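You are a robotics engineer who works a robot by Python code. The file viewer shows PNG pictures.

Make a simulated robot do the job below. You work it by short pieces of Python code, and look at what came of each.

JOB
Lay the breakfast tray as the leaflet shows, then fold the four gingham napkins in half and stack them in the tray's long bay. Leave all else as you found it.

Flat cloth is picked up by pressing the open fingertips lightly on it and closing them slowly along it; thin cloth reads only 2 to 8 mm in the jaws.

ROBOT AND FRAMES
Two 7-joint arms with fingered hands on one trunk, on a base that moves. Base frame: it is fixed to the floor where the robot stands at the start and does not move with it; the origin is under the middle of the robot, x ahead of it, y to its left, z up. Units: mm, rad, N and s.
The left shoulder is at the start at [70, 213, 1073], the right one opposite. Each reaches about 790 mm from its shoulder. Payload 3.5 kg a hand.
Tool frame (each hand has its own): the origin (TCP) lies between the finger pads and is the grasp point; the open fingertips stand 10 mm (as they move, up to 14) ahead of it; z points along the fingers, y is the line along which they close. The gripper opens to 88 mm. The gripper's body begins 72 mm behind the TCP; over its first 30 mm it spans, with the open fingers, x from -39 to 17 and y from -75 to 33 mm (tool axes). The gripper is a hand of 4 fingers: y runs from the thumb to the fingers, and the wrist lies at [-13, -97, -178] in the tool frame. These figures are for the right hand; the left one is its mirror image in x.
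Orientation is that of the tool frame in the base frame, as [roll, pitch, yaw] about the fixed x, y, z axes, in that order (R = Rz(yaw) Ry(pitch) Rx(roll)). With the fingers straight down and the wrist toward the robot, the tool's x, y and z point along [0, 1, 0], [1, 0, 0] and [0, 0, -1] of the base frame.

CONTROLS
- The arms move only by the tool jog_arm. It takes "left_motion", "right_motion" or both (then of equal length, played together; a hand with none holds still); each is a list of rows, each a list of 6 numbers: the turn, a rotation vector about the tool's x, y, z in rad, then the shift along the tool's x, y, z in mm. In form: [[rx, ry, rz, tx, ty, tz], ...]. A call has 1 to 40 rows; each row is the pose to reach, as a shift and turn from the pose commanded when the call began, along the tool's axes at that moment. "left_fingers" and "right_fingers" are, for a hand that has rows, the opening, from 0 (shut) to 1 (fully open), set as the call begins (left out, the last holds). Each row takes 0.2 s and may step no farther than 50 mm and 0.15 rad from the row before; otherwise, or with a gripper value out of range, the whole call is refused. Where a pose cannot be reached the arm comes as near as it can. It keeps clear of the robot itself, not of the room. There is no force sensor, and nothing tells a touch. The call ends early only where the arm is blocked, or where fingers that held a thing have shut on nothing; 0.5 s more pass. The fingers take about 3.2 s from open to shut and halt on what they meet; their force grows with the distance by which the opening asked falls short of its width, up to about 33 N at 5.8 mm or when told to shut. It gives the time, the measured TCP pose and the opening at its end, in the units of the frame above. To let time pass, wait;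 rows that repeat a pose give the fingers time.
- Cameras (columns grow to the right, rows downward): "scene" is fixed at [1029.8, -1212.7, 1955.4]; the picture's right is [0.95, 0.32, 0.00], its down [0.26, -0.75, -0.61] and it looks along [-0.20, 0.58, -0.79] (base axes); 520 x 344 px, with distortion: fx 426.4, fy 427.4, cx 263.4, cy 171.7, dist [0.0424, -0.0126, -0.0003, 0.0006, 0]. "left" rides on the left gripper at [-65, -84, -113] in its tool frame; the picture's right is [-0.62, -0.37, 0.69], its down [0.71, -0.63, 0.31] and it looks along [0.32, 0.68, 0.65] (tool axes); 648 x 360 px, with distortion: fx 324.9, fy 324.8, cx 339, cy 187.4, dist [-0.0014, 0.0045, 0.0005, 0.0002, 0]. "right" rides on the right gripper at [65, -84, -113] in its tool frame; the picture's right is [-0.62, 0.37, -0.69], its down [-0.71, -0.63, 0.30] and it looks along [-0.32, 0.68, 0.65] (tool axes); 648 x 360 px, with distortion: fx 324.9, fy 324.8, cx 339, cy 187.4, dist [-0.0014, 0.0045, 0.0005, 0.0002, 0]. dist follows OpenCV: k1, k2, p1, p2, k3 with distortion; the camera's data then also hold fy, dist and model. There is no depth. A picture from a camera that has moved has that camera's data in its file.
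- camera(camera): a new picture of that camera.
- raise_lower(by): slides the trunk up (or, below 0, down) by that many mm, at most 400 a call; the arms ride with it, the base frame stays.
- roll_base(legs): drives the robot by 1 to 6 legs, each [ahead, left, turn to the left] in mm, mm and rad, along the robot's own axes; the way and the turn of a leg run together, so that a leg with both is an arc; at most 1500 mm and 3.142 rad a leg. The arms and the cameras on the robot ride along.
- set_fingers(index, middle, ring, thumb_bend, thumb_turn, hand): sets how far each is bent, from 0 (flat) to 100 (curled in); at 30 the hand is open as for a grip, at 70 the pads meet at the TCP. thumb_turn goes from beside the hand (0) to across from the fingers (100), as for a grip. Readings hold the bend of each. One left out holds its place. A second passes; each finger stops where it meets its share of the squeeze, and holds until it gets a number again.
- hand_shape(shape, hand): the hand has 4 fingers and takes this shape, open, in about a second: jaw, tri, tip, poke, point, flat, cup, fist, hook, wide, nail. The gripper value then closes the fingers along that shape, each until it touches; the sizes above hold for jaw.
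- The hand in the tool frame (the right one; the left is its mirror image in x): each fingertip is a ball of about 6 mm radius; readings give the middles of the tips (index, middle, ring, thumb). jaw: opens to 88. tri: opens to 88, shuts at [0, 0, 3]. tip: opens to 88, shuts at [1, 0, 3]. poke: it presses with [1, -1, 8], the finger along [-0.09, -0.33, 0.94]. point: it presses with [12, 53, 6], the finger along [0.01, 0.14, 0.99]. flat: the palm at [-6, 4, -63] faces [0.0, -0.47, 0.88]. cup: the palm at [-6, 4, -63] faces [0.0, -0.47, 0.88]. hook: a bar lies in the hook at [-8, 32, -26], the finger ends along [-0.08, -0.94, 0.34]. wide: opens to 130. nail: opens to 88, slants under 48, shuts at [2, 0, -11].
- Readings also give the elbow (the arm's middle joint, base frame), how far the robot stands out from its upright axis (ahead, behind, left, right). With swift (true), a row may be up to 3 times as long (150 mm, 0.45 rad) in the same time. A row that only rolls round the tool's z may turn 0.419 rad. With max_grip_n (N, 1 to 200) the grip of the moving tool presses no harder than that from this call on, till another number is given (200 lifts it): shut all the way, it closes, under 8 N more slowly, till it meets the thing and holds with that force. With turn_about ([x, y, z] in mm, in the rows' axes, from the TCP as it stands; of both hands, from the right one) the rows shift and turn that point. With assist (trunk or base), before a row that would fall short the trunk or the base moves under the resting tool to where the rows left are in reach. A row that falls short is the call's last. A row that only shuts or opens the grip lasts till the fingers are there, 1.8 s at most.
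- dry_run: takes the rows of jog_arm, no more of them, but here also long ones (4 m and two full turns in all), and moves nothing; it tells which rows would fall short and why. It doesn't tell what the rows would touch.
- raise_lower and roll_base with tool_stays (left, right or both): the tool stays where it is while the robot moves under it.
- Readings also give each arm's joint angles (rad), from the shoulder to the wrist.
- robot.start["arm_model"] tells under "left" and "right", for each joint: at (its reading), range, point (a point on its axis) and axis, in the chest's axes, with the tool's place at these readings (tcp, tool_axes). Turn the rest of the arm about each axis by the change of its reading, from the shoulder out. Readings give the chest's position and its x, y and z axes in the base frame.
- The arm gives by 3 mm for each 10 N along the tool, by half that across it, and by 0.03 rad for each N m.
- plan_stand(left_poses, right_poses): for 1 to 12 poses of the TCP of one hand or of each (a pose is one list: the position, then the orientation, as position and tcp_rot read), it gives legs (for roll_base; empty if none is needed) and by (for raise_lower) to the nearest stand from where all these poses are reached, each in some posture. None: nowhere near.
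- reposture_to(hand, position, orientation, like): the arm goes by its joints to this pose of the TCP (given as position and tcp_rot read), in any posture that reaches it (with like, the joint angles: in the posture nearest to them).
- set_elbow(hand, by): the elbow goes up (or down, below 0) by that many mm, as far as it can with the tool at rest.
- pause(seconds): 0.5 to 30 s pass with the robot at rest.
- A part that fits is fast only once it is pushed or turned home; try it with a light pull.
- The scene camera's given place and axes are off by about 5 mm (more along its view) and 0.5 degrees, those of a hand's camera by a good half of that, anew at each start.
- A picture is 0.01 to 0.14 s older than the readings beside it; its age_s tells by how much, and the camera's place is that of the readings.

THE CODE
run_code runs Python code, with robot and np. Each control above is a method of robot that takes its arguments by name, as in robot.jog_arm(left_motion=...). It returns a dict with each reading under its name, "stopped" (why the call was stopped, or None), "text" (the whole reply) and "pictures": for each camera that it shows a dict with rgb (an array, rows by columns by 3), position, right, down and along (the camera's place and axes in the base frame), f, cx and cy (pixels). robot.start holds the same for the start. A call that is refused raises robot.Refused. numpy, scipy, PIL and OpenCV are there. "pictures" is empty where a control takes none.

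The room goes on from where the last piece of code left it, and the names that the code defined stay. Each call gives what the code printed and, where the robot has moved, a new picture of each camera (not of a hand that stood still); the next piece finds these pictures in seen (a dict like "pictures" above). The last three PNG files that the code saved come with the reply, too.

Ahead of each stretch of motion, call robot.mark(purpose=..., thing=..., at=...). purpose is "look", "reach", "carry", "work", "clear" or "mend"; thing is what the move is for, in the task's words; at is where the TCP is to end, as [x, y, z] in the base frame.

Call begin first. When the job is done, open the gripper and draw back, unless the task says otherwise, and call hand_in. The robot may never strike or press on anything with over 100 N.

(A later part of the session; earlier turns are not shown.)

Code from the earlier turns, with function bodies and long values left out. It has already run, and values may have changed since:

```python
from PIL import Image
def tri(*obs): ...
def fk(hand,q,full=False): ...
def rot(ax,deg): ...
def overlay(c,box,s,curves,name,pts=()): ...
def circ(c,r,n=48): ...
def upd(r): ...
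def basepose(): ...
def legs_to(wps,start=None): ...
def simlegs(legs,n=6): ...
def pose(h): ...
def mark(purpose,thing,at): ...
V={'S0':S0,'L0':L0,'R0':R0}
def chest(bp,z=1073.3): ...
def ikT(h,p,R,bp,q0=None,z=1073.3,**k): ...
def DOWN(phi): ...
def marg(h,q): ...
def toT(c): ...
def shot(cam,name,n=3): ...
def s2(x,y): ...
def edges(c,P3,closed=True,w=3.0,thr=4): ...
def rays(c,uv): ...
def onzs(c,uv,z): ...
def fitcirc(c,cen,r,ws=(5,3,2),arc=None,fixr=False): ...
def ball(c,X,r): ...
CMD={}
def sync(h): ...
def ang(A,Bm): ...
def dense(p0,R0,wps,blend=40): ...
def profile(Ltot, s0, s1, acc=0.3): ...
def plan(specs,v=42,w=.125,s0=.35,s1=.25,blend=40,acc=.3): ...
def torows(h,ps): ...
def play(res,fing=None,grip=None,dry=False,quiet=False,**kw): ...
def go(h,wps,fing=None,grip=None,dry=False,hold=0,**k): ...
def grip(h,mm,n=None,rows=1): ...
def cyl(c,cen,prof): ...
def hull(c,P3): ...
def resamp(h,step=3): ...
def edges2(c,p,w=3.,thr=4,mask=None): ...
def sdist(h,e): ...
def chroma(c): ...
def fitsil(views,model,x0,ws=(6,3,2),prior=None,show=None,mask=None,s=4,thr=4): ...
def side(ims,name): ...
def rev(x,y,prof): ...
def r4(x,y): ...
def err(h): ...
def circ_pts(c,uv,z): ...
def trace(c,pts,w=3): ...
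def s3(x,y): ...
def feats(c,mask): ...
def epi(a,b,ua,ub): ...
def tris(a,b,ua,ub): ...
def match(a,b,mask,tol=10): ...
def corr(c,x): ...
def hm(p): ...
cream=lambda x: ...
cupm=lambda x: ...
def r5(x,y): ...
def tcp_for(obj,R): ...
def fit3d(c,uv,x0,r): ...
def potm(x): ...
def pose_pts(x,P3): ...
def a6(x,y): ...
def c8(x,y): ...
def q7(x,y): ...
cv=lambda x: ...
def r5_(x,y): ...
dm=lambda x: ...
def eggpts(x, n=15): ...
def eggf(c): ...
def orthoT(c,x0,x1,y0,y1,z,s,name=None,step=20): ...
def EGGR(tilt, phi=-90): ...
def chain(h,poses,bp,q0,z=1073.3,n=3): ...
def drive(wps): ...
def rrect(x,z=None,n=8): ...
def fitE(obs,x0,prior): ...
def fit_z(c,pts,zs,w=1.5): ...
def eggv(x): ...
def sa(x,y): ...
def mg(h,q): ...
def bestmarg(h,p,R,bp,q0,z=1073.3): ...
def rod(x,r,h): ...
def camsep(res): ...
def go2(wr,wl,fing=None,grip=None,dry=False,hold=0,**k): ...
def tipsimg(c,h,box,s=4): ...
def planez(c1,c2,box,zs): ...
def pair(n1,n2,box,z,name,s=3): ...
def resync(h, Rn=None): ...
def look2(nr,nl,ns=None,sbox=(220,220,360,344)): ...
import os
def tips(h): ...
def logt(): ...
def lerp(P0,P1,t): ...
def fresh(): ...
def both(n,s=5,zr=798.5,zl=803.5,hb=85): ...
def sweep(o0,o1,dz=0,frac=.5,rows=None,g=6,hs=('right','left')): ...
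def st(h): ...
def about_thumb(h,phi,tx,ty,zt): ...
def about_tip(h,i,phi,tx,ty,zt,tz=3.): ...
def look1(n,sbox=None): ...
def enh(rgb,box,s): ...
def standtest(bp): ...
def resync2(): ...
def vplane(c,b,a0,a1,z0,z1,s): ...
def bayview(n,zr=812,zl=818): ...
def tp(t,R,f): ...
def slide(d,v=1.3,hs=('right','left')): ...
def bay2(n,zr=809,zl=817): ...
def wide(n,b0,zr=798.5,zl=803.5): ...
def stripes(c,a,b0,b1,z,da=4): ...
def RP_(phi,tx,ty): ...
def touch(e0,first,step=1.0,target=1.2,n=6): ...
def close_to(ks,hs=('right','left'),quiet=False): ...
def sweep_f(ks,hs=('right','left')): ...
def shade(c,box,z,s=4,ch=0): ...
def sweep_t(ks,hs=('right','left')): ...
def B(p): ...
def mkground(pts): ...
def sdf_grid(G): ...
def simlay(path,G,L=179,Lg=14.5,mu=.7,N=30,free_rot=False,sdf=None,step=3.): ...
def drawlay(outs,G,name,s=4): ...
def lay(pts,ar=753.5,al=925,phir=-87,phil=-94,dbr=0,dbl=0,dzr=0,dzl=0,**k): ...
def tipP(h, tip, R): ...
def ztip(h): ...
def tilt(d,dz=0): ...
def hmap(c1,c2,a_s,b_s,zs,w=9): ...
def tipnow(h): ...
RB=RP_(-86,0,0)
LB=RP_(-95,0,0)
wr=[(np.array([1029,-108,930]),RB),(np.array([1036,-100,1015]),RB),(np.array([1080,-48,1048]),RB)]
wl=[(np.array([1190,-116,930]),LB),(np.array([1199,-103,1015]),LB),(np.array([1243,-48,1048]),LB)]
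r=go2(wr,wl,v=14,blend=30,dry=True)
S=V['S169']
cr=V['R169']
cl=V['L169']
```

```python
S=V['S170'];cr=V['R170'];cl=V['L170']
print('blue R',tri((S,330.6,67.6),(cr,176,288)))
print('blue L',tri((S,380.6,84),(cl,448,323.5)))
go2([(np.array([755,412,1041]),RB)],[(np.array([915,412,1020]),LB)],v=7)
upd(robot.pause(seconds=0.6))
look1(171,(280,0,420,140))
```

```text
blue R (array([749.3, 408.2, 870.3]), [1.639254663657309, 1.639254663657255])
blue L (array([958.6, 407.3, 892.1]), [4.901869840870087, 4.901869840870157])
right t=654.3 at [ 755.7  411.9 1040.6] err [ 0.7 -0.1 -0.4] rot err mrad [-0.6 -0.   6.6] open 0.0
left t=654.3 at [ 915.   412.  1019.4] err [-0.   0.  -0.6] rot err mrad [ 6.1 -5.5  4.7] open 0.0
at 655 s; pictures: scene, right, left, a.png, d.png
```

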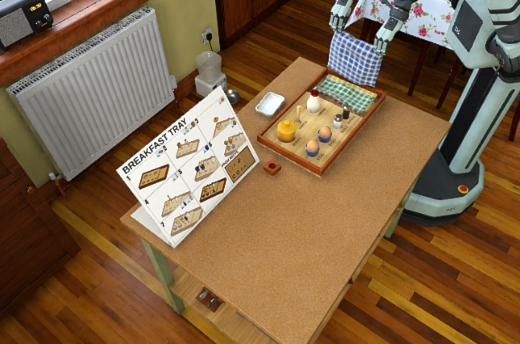

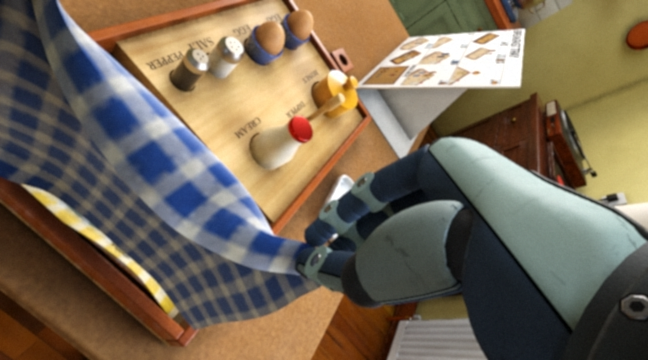

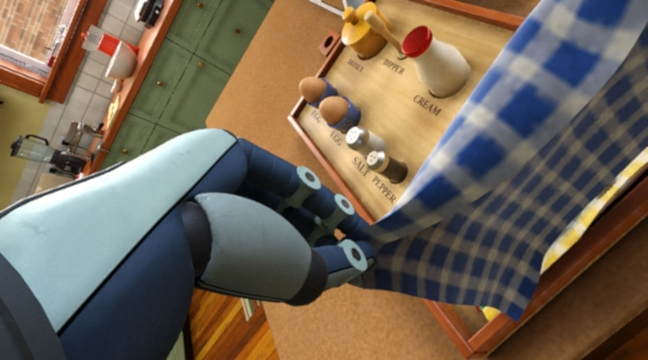

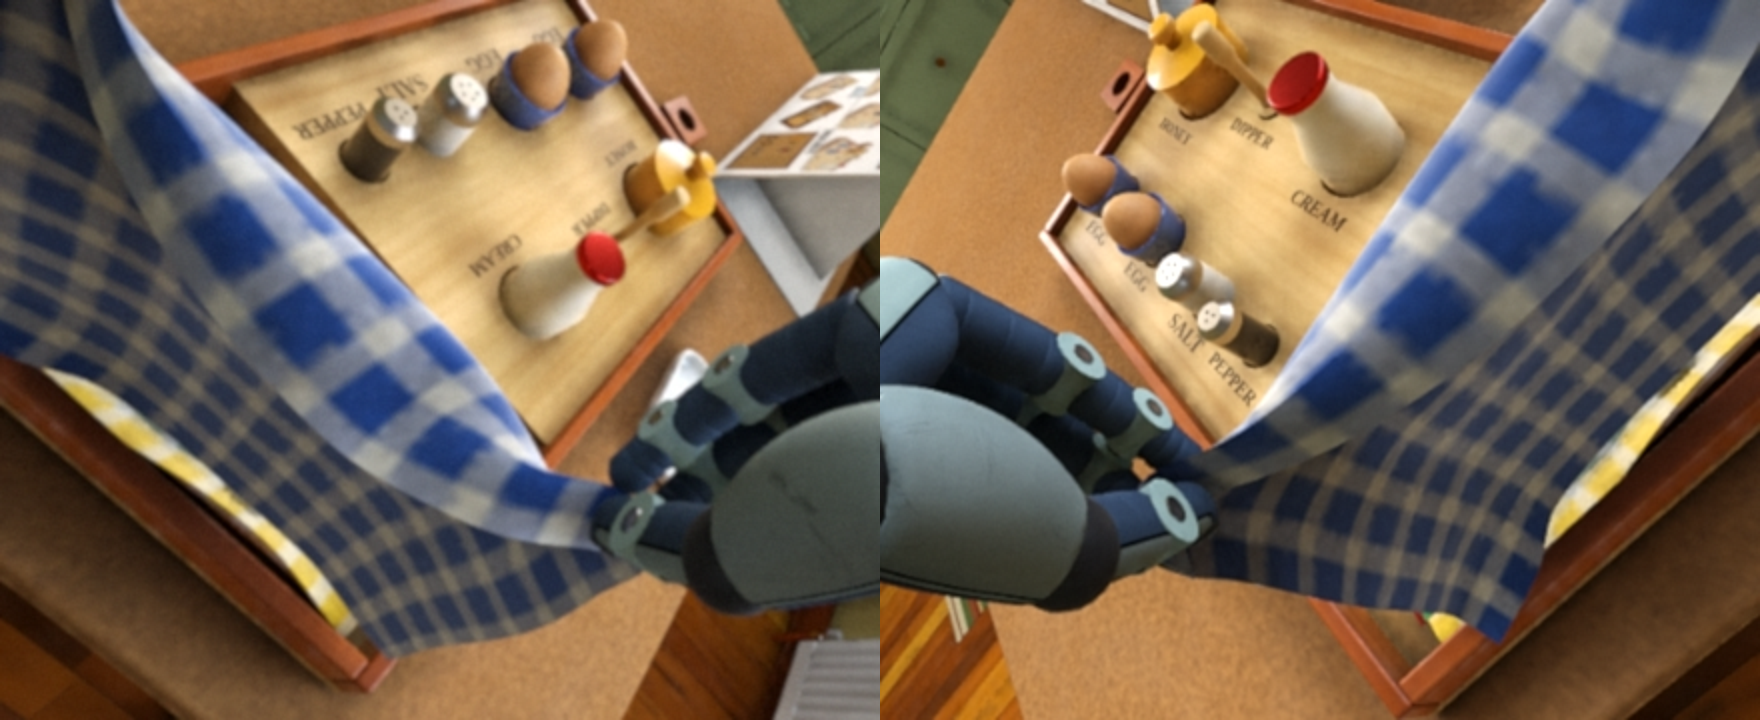

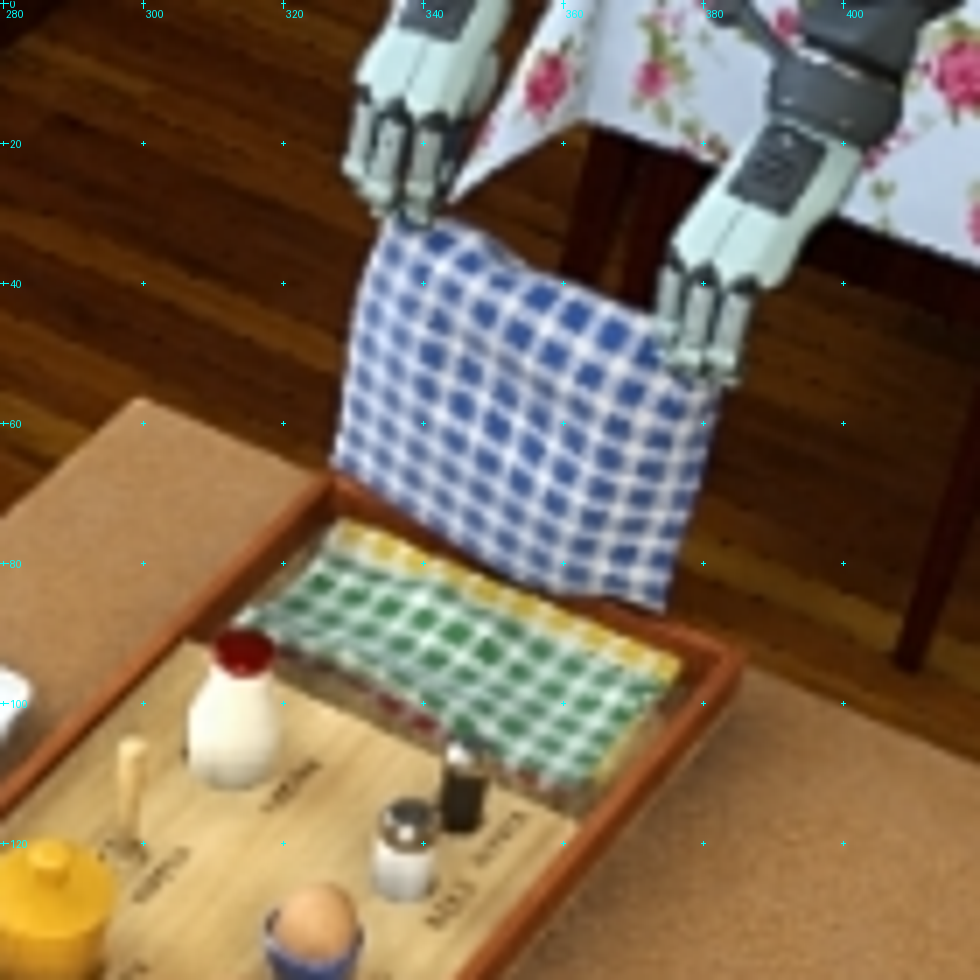

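```python
S=V['S171'];cr=V['R171'];cl=V['L171']
print('blue R',tri((S,326.9,65.9),(cr,195,328.5)))
print('blue L',tri((S,374.0,86.6),(cl,520,321)))
look1(172,(280,0,420,140))
```

```text
blue R (array([723.1, 426.5, 855. ]), [1.8533151161672103, 1.8533151161670494])
blue L (array([926.2, 442.7, 838.9]), [3.989950188202476, 3.9899501882025605])
at 655 s; pictures: a.png, d.png
```

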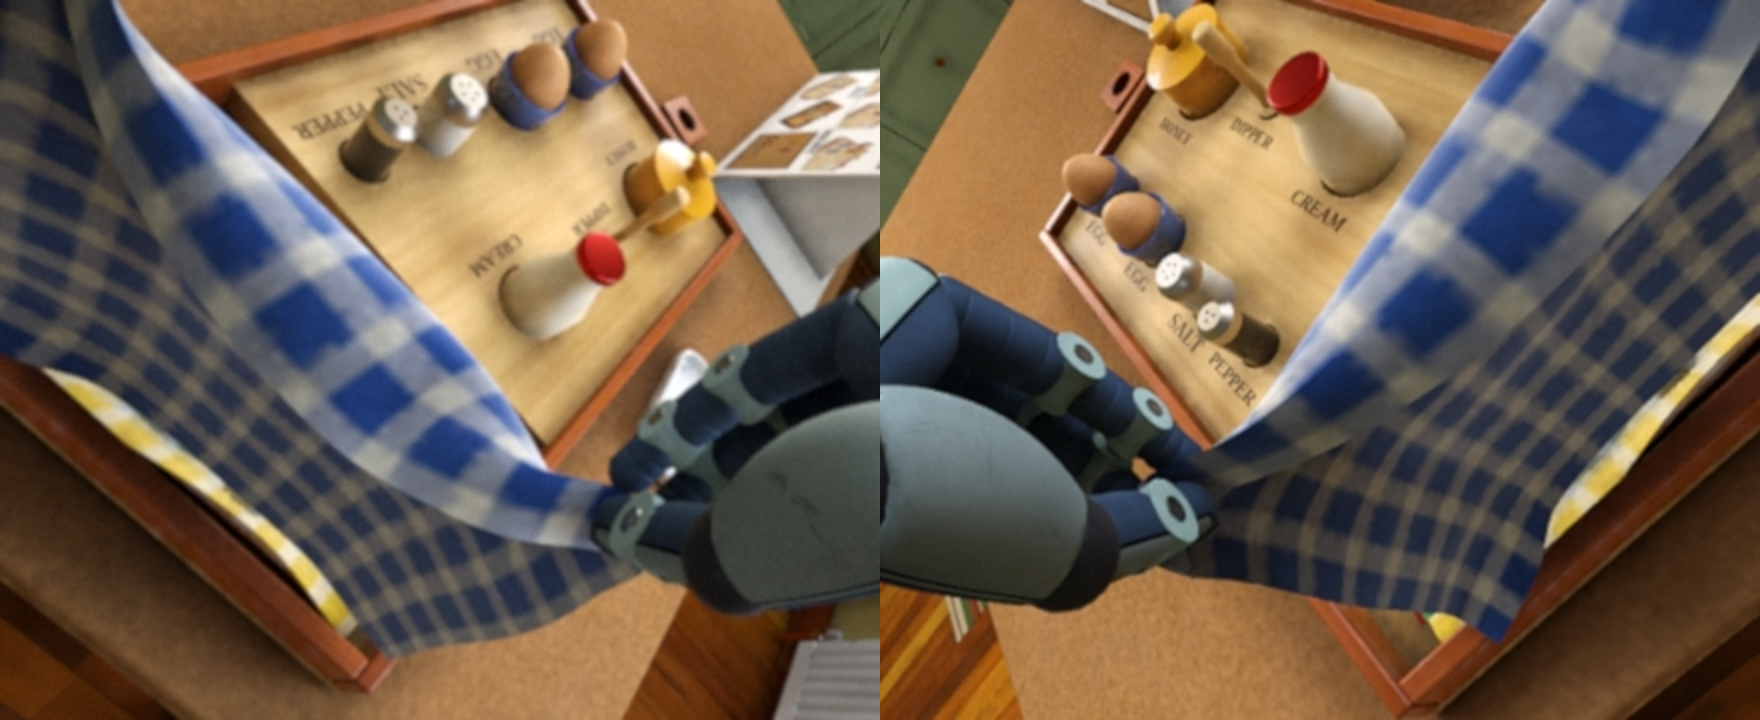

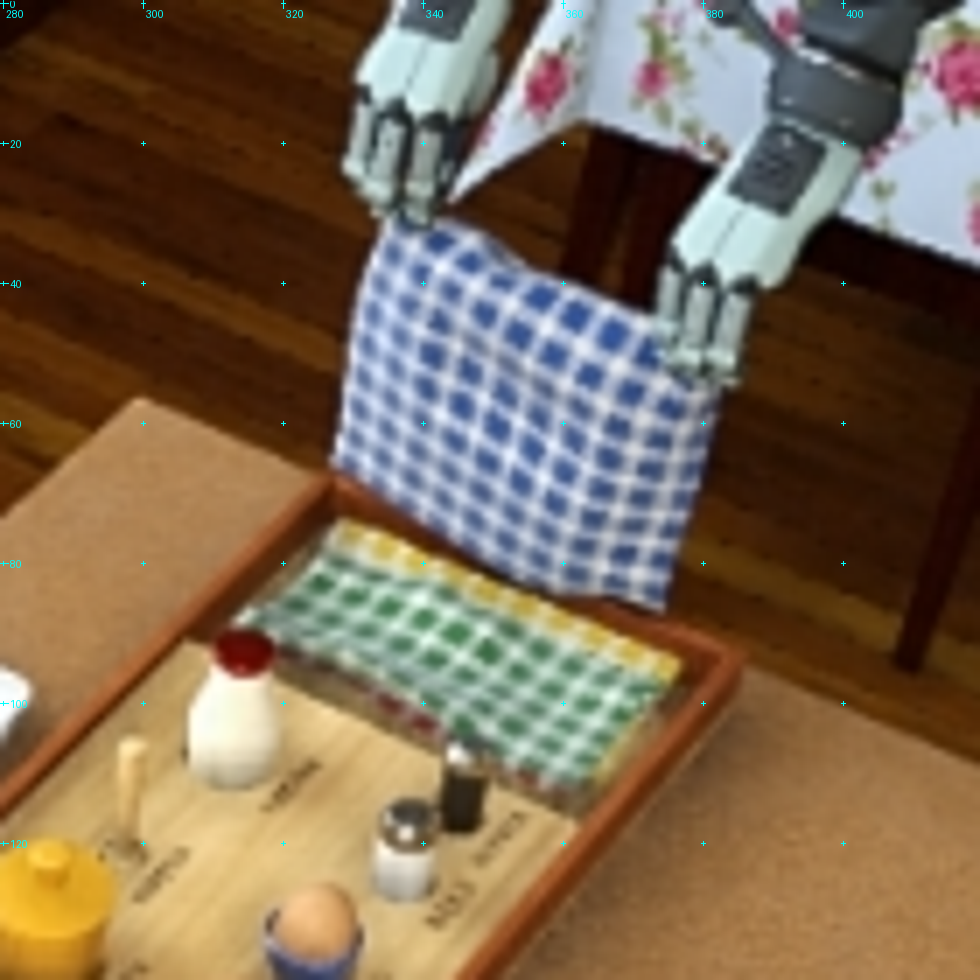

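```python
mark('mend','blue napkin (level the hem)',[755,406,1040])
go2([(np.array([755,407,1040]),RB)],[(np.array([916,405,1037]),LB)],v=5)
```

```text
right t=656.9 at [ 756.7  406.4 1039.9] err [ 1.7 -0.6 -0.1] rot err mrad [-0.4 -2.   6.6] open 0.0
left t=656.9 at [ 916.3  405.2 1036.3] err [ 0.3  0.2 -0.7] rot err mrad [ 6.1 -6.5  6.7] open 0.0
at 657 s; pictures: scene, right, left
```

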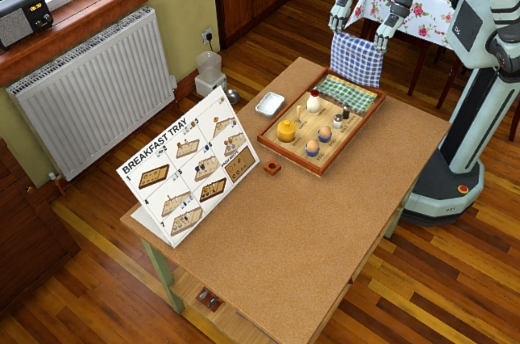

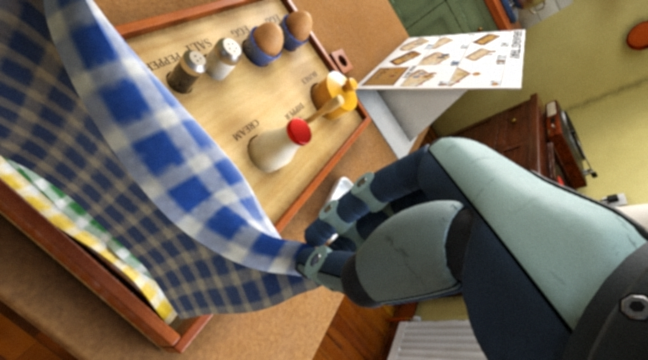

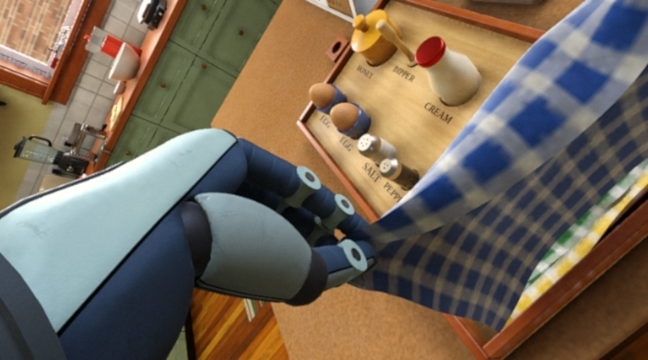

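```python
look1(173,(280,0,420,140))
orthoT(V['R173'],710,980,370,460,853,4,'t1.png',20);orthoT(V['L173'],710,980,370,460,857,4,'t2.png',20);side([Image.open('t1.png'),Image.open('t2.png')],'b.png');os.remove('t1.png');os.remove('t2.png')
```

```text
at 657 s; pictures: a.png, d.png, b.png
```

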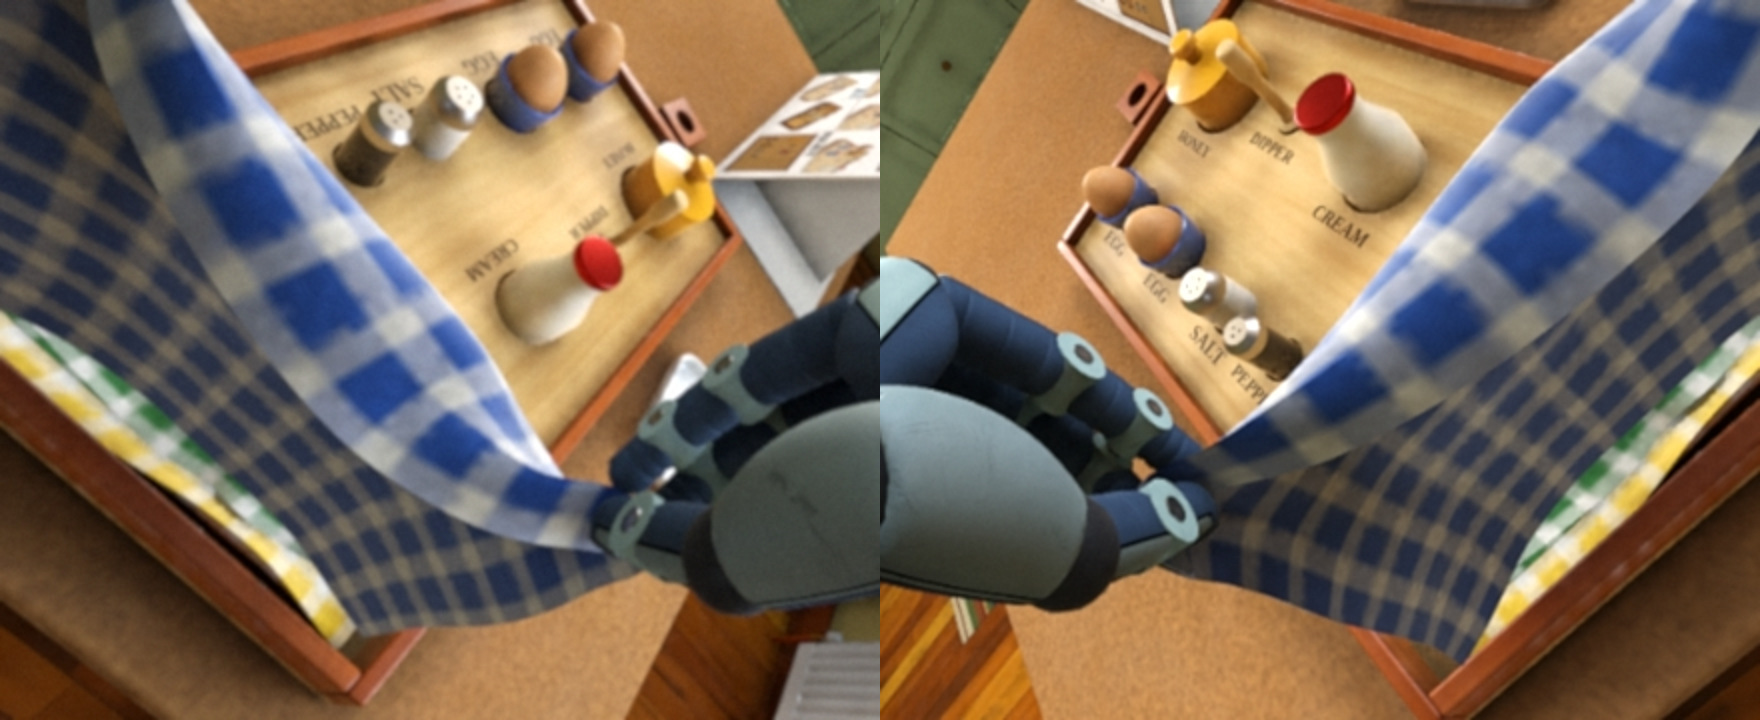

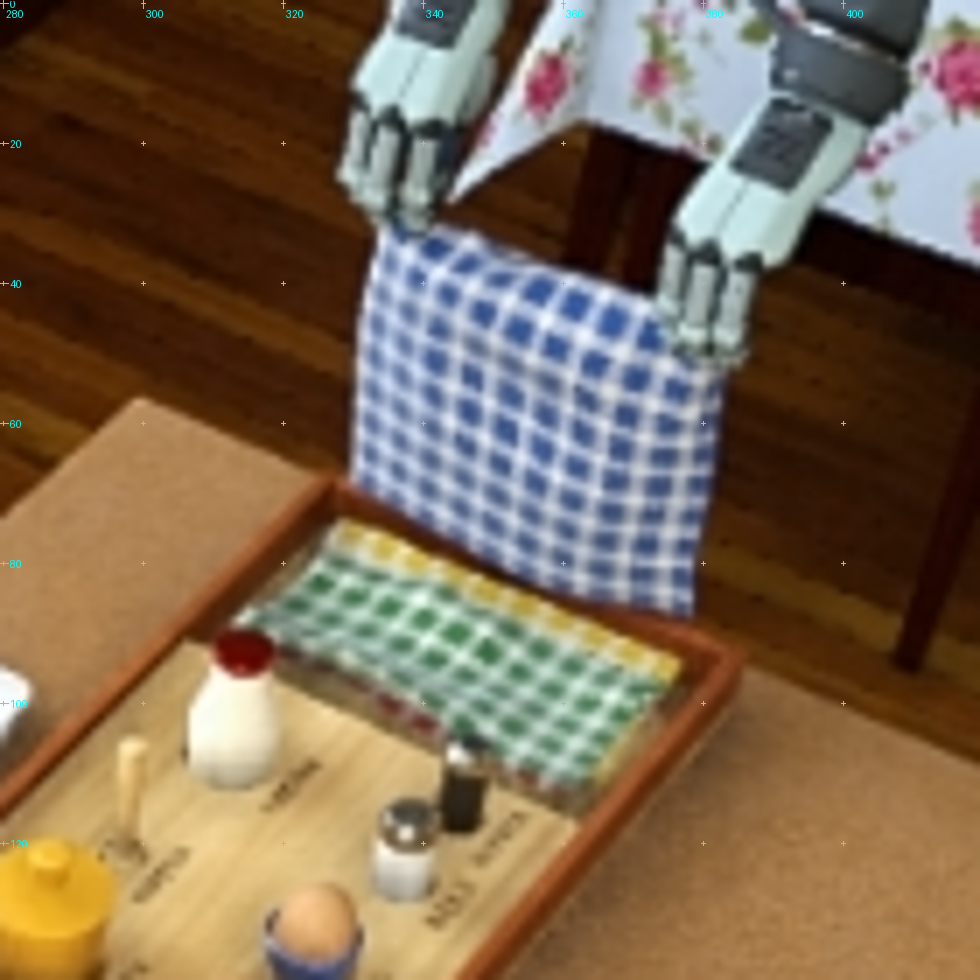

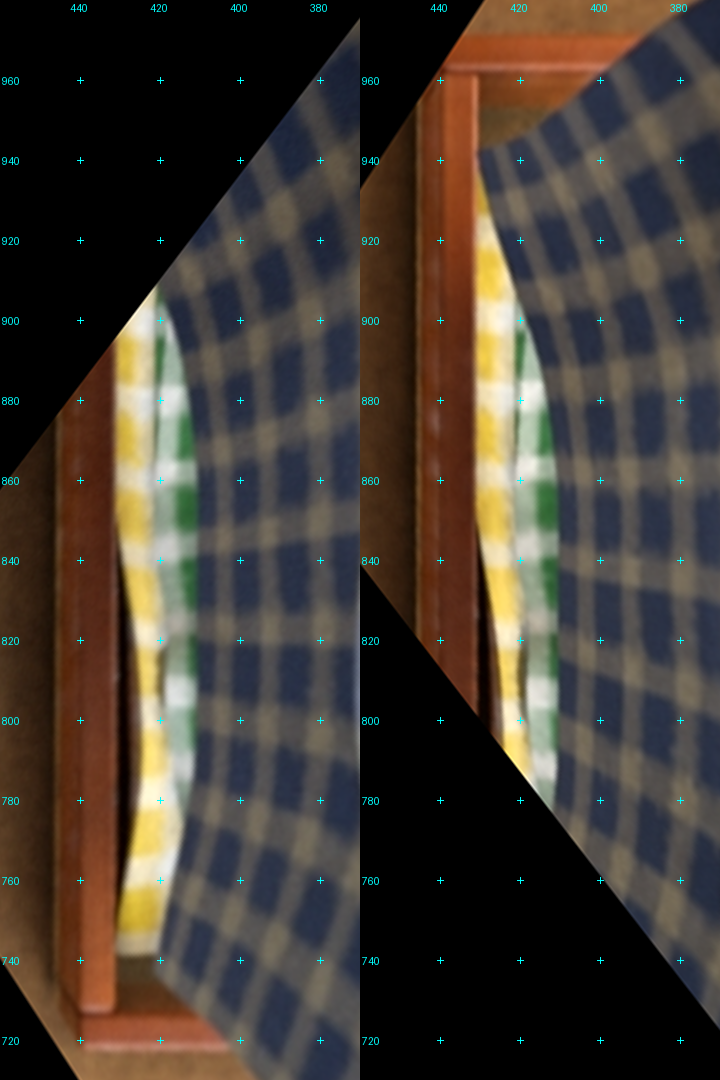

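```python
S=V['S173'];cr=V['R173'];cl=V['L173']
print('blue R',tri((S,329.5,67.3),(cr,179,317.5)))
print('blue L',tri((S,378.1,87.2),(cl,498.5,333)))
bs=[315,325,335,350,365,380,395,405]
print(bs);print(hmap(V['R161'],V['R160'],[830,860],bs,np.arange(805,860,1.),5));print(hmap(V['L161'],V['L160'],[850,880],bs,np.arange(805,860,1.),5))
print('grn fold L',tri((V['L161'],343,193),(V['S161'],362.0,112.0)))
```

```text
blue R (array([739.2, 423.1, 856.5]), [0.2542020538245779, 0.25420205382455957])
blue L (array([946.7, 431.7, 853.7]), [3.3365718273788807, 3.3365718273791027])
[315, 325, 335, 350, 365, 380, 395, 405]
[[841. 856. 859. 816.  nan 805. 831. 831.]
 [844. 821. 816. 841.  nan 805.  nan  nan]]
[[848. 859. 825. 852. 840. 819.  nan  nan]
 [849. 830.  nan  nan  nan  nan  nan  nan]]
grn fold L (array([942.9, 309.3, 819. ]), [10.588796316461787, 10.588796316461165])
at 657 s; pictures: none, as the robot has not moved
```

```python
mark('work','blue napkin',[754,345,949])
lay([(407,1028,0),(407,1011,0),(398,1005,0),(384,992,0),(361,968,0),(345,949,0)],ar=754.5,al=916,phir=-86,phil=-95,dbr=1,dbl=-3,dzl=-1,v=7,blend=6)
bay2(174,828,833);look1(174,(290,20,410,130))
```

```text
right t=661.2 at [756.6 345.5 948.8] err [ 2.1 -0.5 -0.2] rot err mrad [-1.4 -3.1  5.6] open 0.0
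left t=661.2 at [917.7 342.8 946.7] err [ 1.7  0.8 -1.3] rot err mrad [ 6.1 -5.5  5.7] open 0.0
at 661 s; pictures: scene, right, left, b.png, a.png, d.png
```

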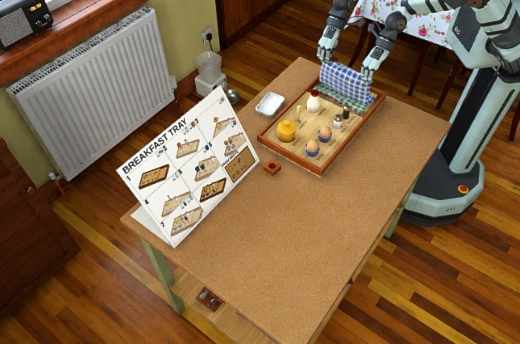

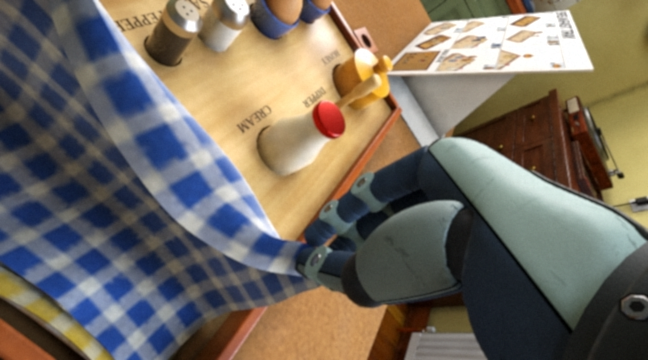

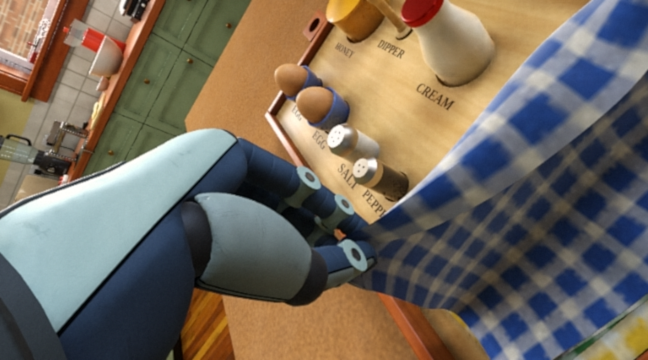

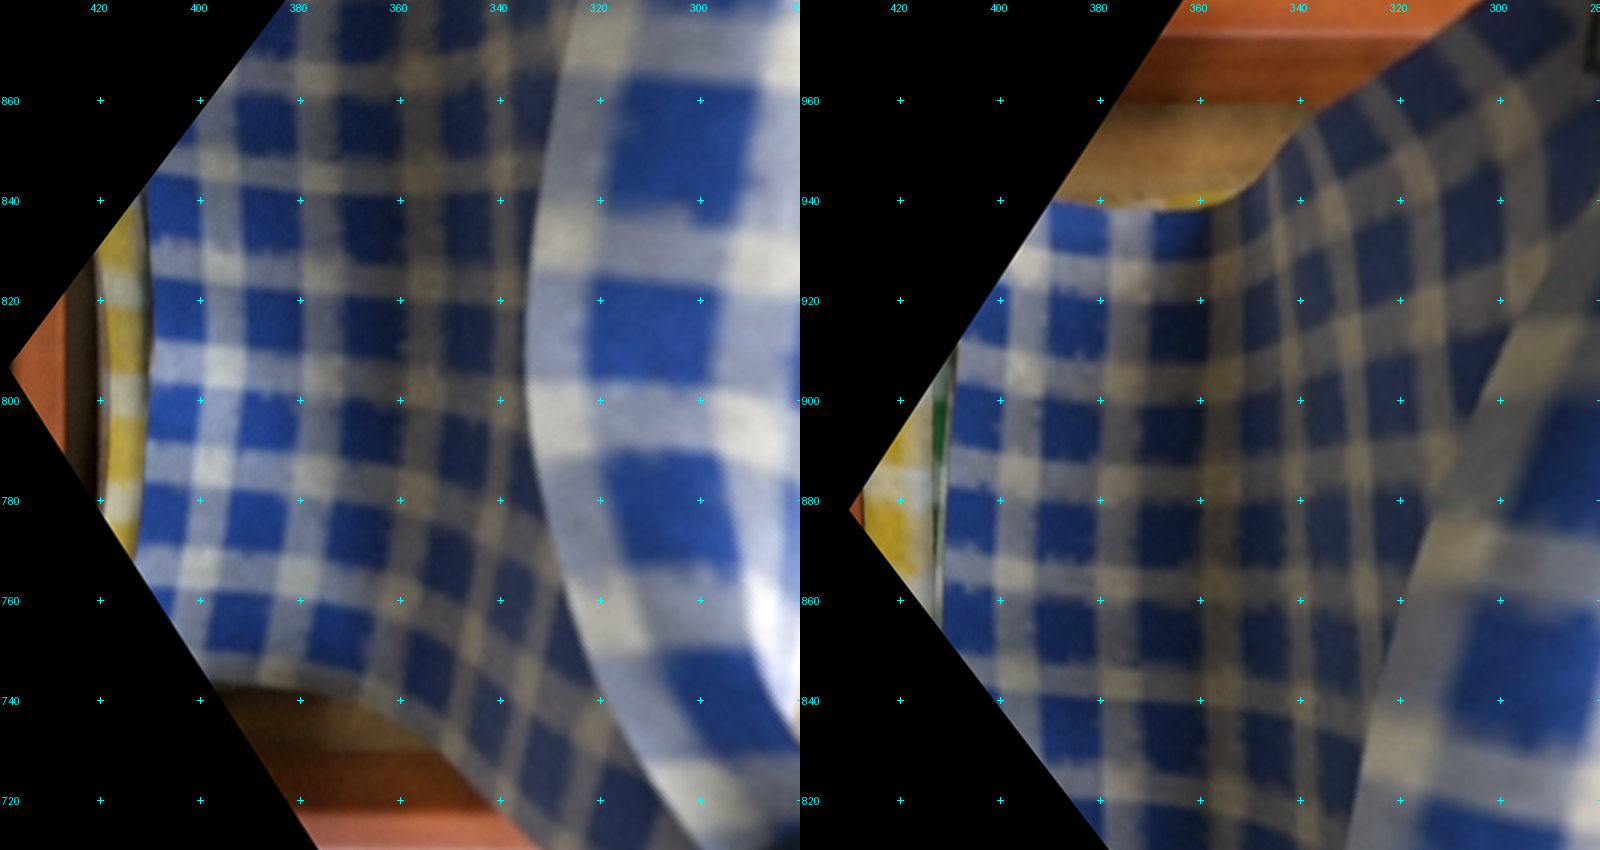

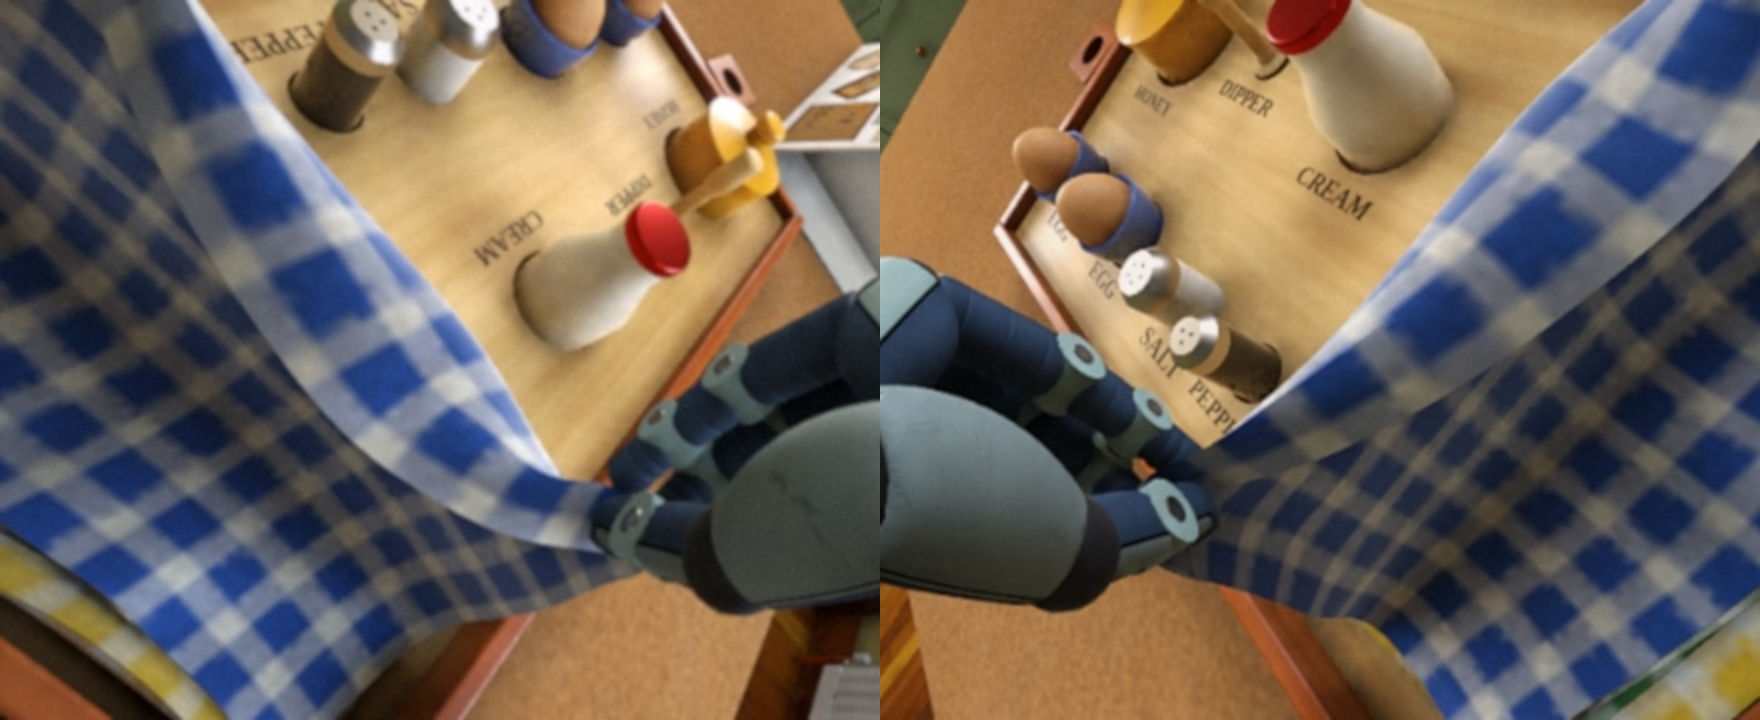

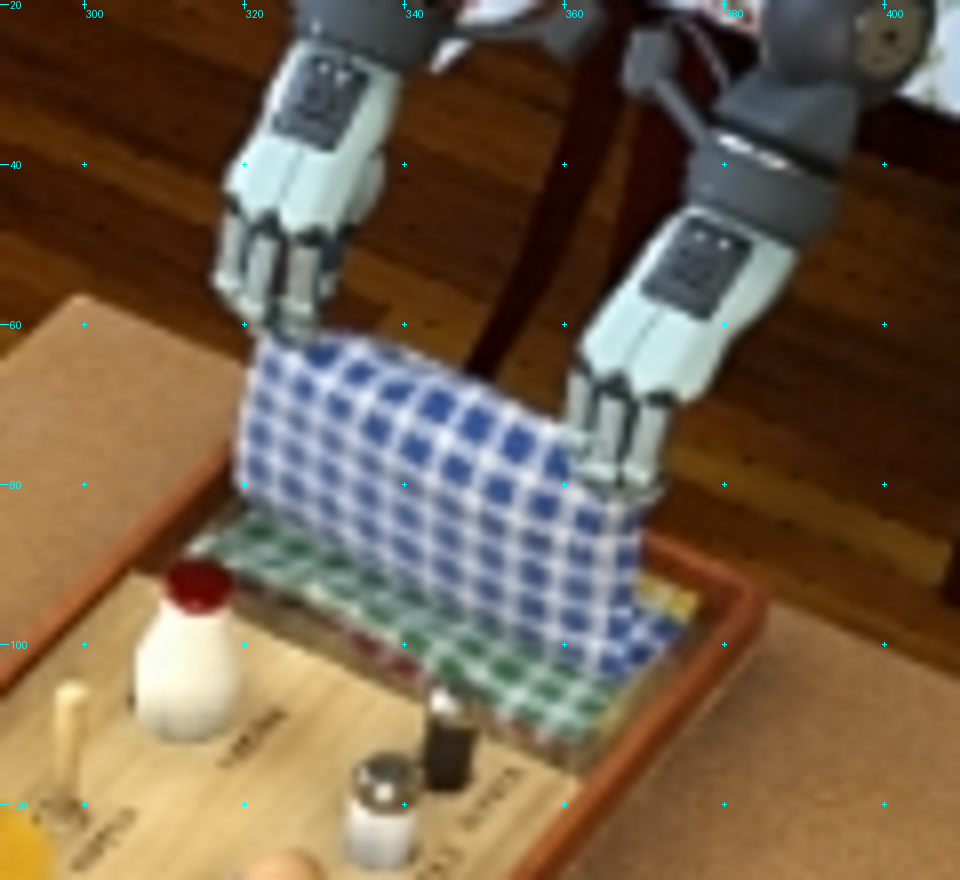

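```python
mark('work','blue napkin',[763,376,846])
pts=[(324,925,0),(308,905,0),(306,896,0),(322,892,0),(341,882,2),(359,867,5),(370,854,8),(375,845,10)]
n=len(pts)
wr=[(np.array([754.5+8*(i+1)/n,b+3,z]),RP_(-86,t,0)) for i,(b,z,t) in enumerate(pts)]
wl=[(np.array([916+10*(i+1)/n,b-2,z]),RP_(-95,t,0)) for i,(b,z,t) in enumerate(pts)]
r=go2(wr,wl,v=8,blend=8,dry=True)
if 'every row is in reach' in r['text']:
    go2(wr,wl,v=8,blend=8)
    bay2(175,830,835);look1(175,(290,30,410,130))
```

```text
22 rows: every row is in reach
left fingertips at the last pose, as now bent (base frame): [[990.0, 76.0, 840.0], [1005.0, 73.0, 843.0], [1017.0, 69.0, 848.0], [999.0, 85.0, 843.0]]
right fingertips at the last pose, as now bent (base frame): [[847.0, 125.0, 840.0], [833.0, 129.0, 842.0], [821.0, 134.0, 848.0], [844.0, 137.0, 843.0]]
right t=666.8 at [764.6 377.  844. ] err [ 2.1 -1.  -1. ] rot err mrad [-0.1  2.   5.6] open 0.0
left t=666.8 at [927.9 375.2 843.5] err [ 1.9  2.2 -1.5] rot err mrad [ 1.8 -3.2  6.7] open 0.0
at 667 s; pictures: scene, right, left, b.png, a.png, d.png
```

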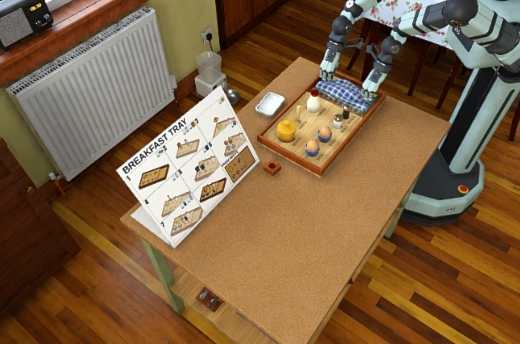

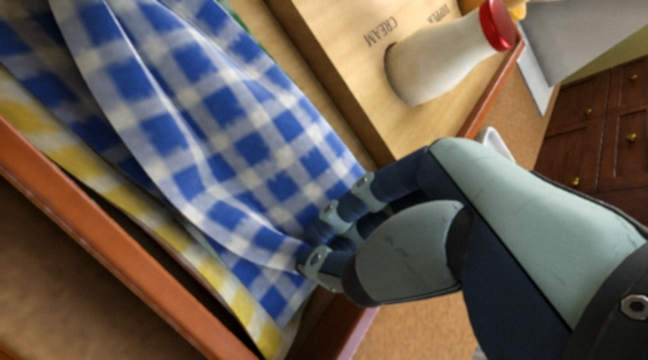

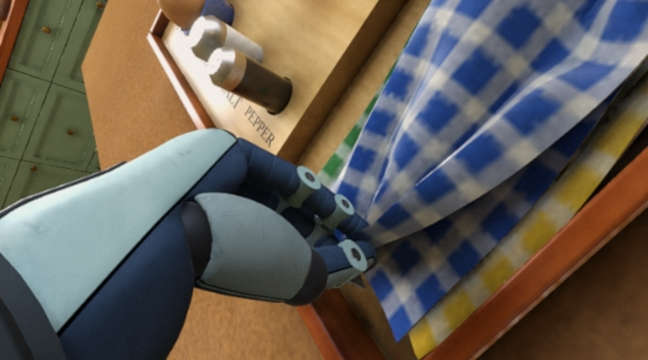

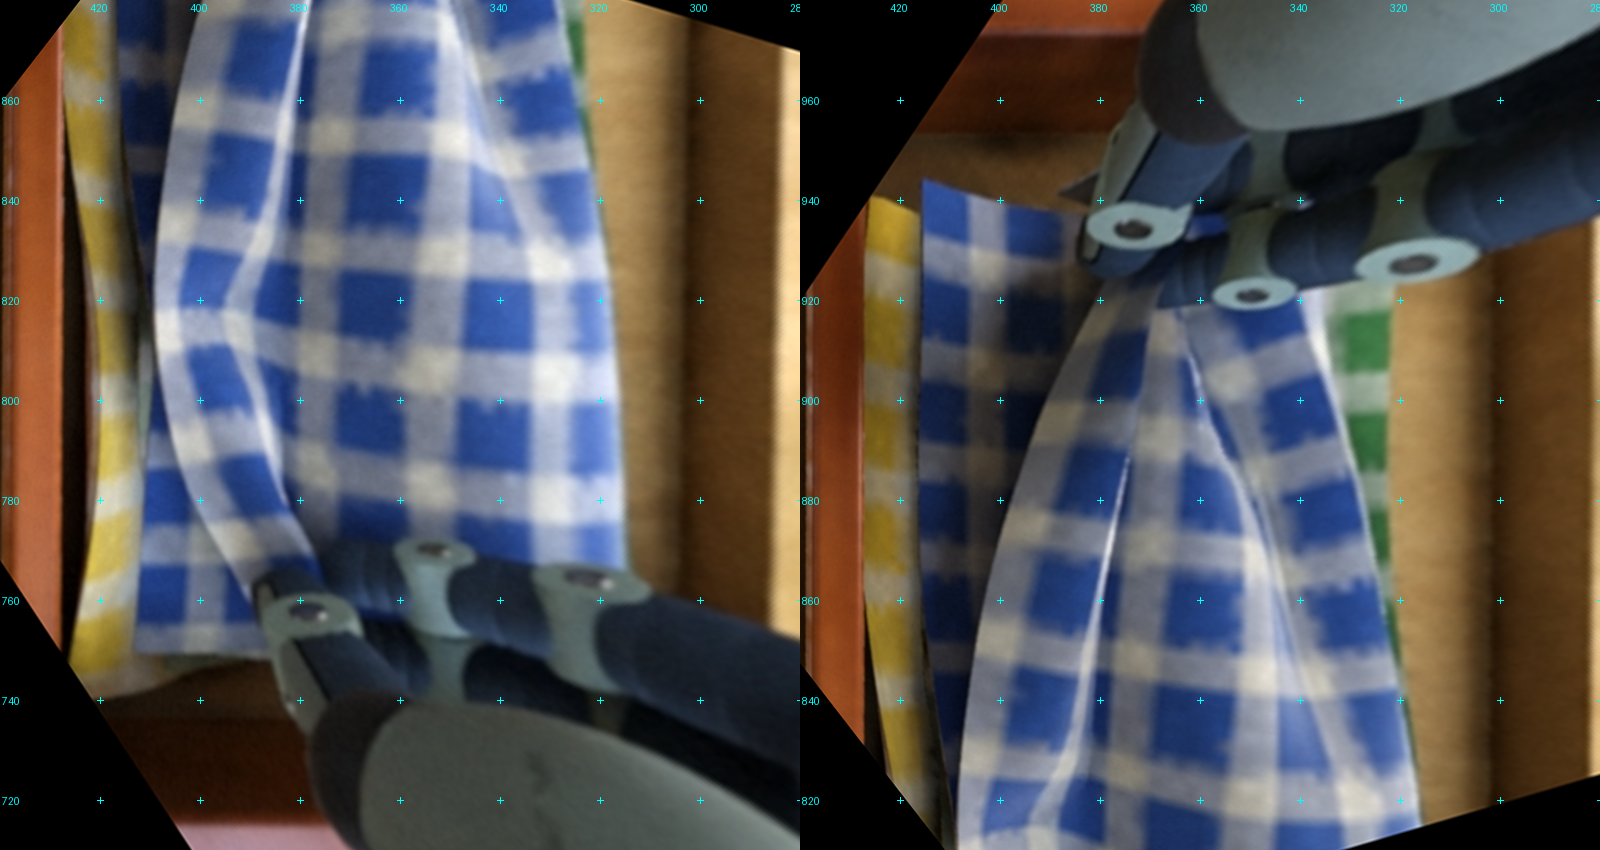

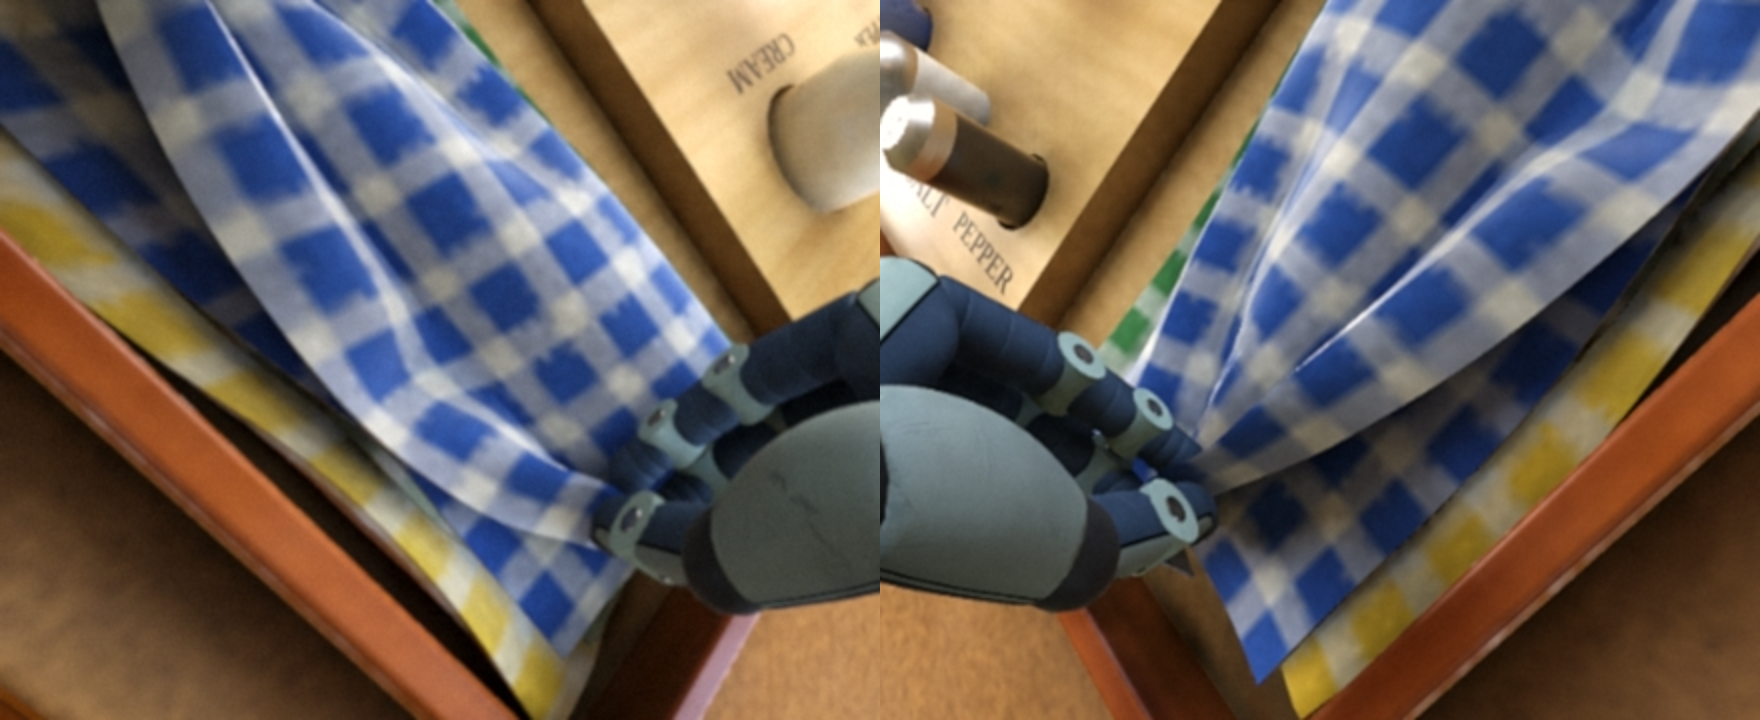

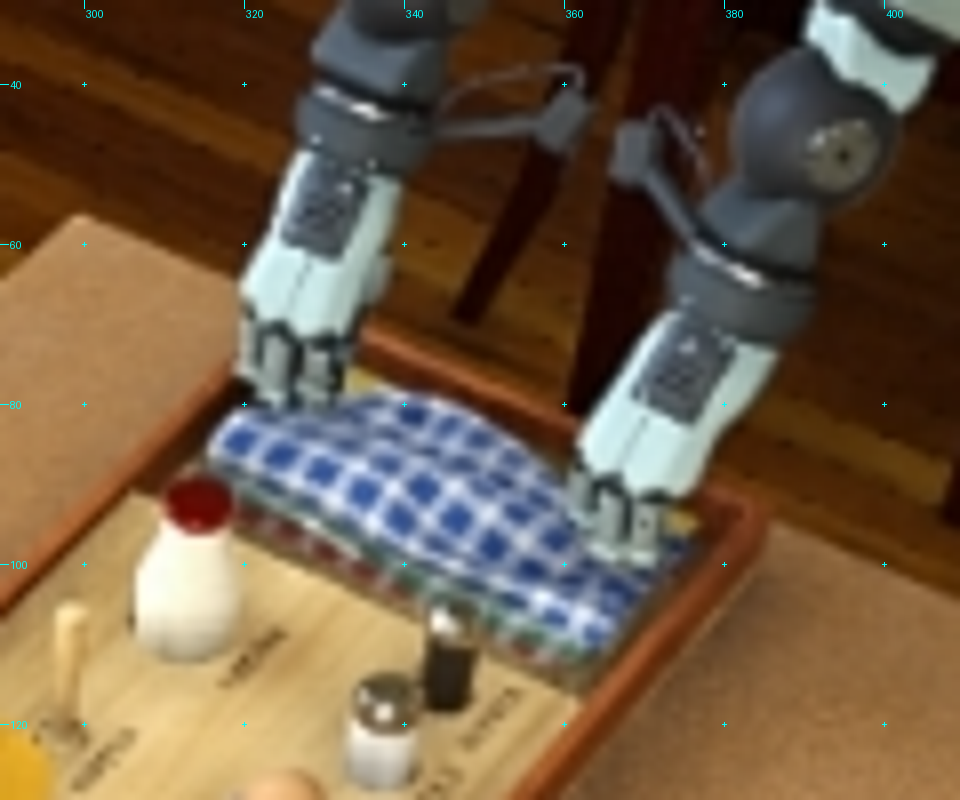

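```python
print(CMD)
st('left'); st('right')
```

```text
{'left': (array([926., 373., 845.]), array([[ 1. , -0.1,  0. ],
       [-0.1, -1. ,  0.2],
       [-0. , -0.2, -1. ]])), 'right': (array([762.5, 378. , 845. ]), array([[ 1. ,  0.1, -0. ],
       [ 0.1, -1. ,  0.2],
       [ 0. , -0.2, -1. ]]))}
left bend [70.0, 72.0, 73.0, 69.0, 100.0] z 843.5 err [ 1.9  2.2 -1.5] rot [ 1.8 -3.2  6.7] tipsz [840.3 842.8 847.3 842.5] tips b [370.4 372.4 371.8 381.9]
right bend [71.0, 71.0, 73.0, 69.0, 100.0] z 844.0 err [ 2.1 -1.  -1. ] rot [-0.1  2.   5.6] tipsz [840.2 841.2 848.2 842.6] tips b [373.  372.5 373.3 384.4]
at 667 s; pictures: none, as the robot has not moved
```

```python
mark('clear','blue napkin',[763,384,898])
r=play({h:[CMD[h]] for h in ('right','left')},fing=26,grip=30)
Rr,Rl=CMD['right'][1],CMD['left'][1]
go2([(np.array([762,384,865.]),Rr),(np.array([763,384,898.]),Rr)],[(np.array([927,380,865.]),Rl),(np.array([927,384,898.]),Rl)])
bay2(176,830,835); look1(176,(290,50,400,130))
```

```text
right t=667.8 at [764.5 377.  844.1] err [ 2.  -1.  -0.9] rot err mrad [-0.1  2.   5.6] open 26.4
left t=667.8 at [927.9 375.2 843.4] err [ 1.9  2.2 -1.6] rot err mrad [ 1.6 -5.2  5.7] open 28.0
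right t=669.0 at [764.4 383.4 897.3] err [ 1.4 -0.6 -0.7] rot err mrad [-0.1  2.   7.6] open 26.6
left t=669.0 at [928.3 385.8 896.4] err [ 1.3  1.8 -1.6] rot err mrad [ 2.8 -3.2  6.7] open 28.2
at 669 s; pictures: scene, right, left, b.png, a.png, d.png
```

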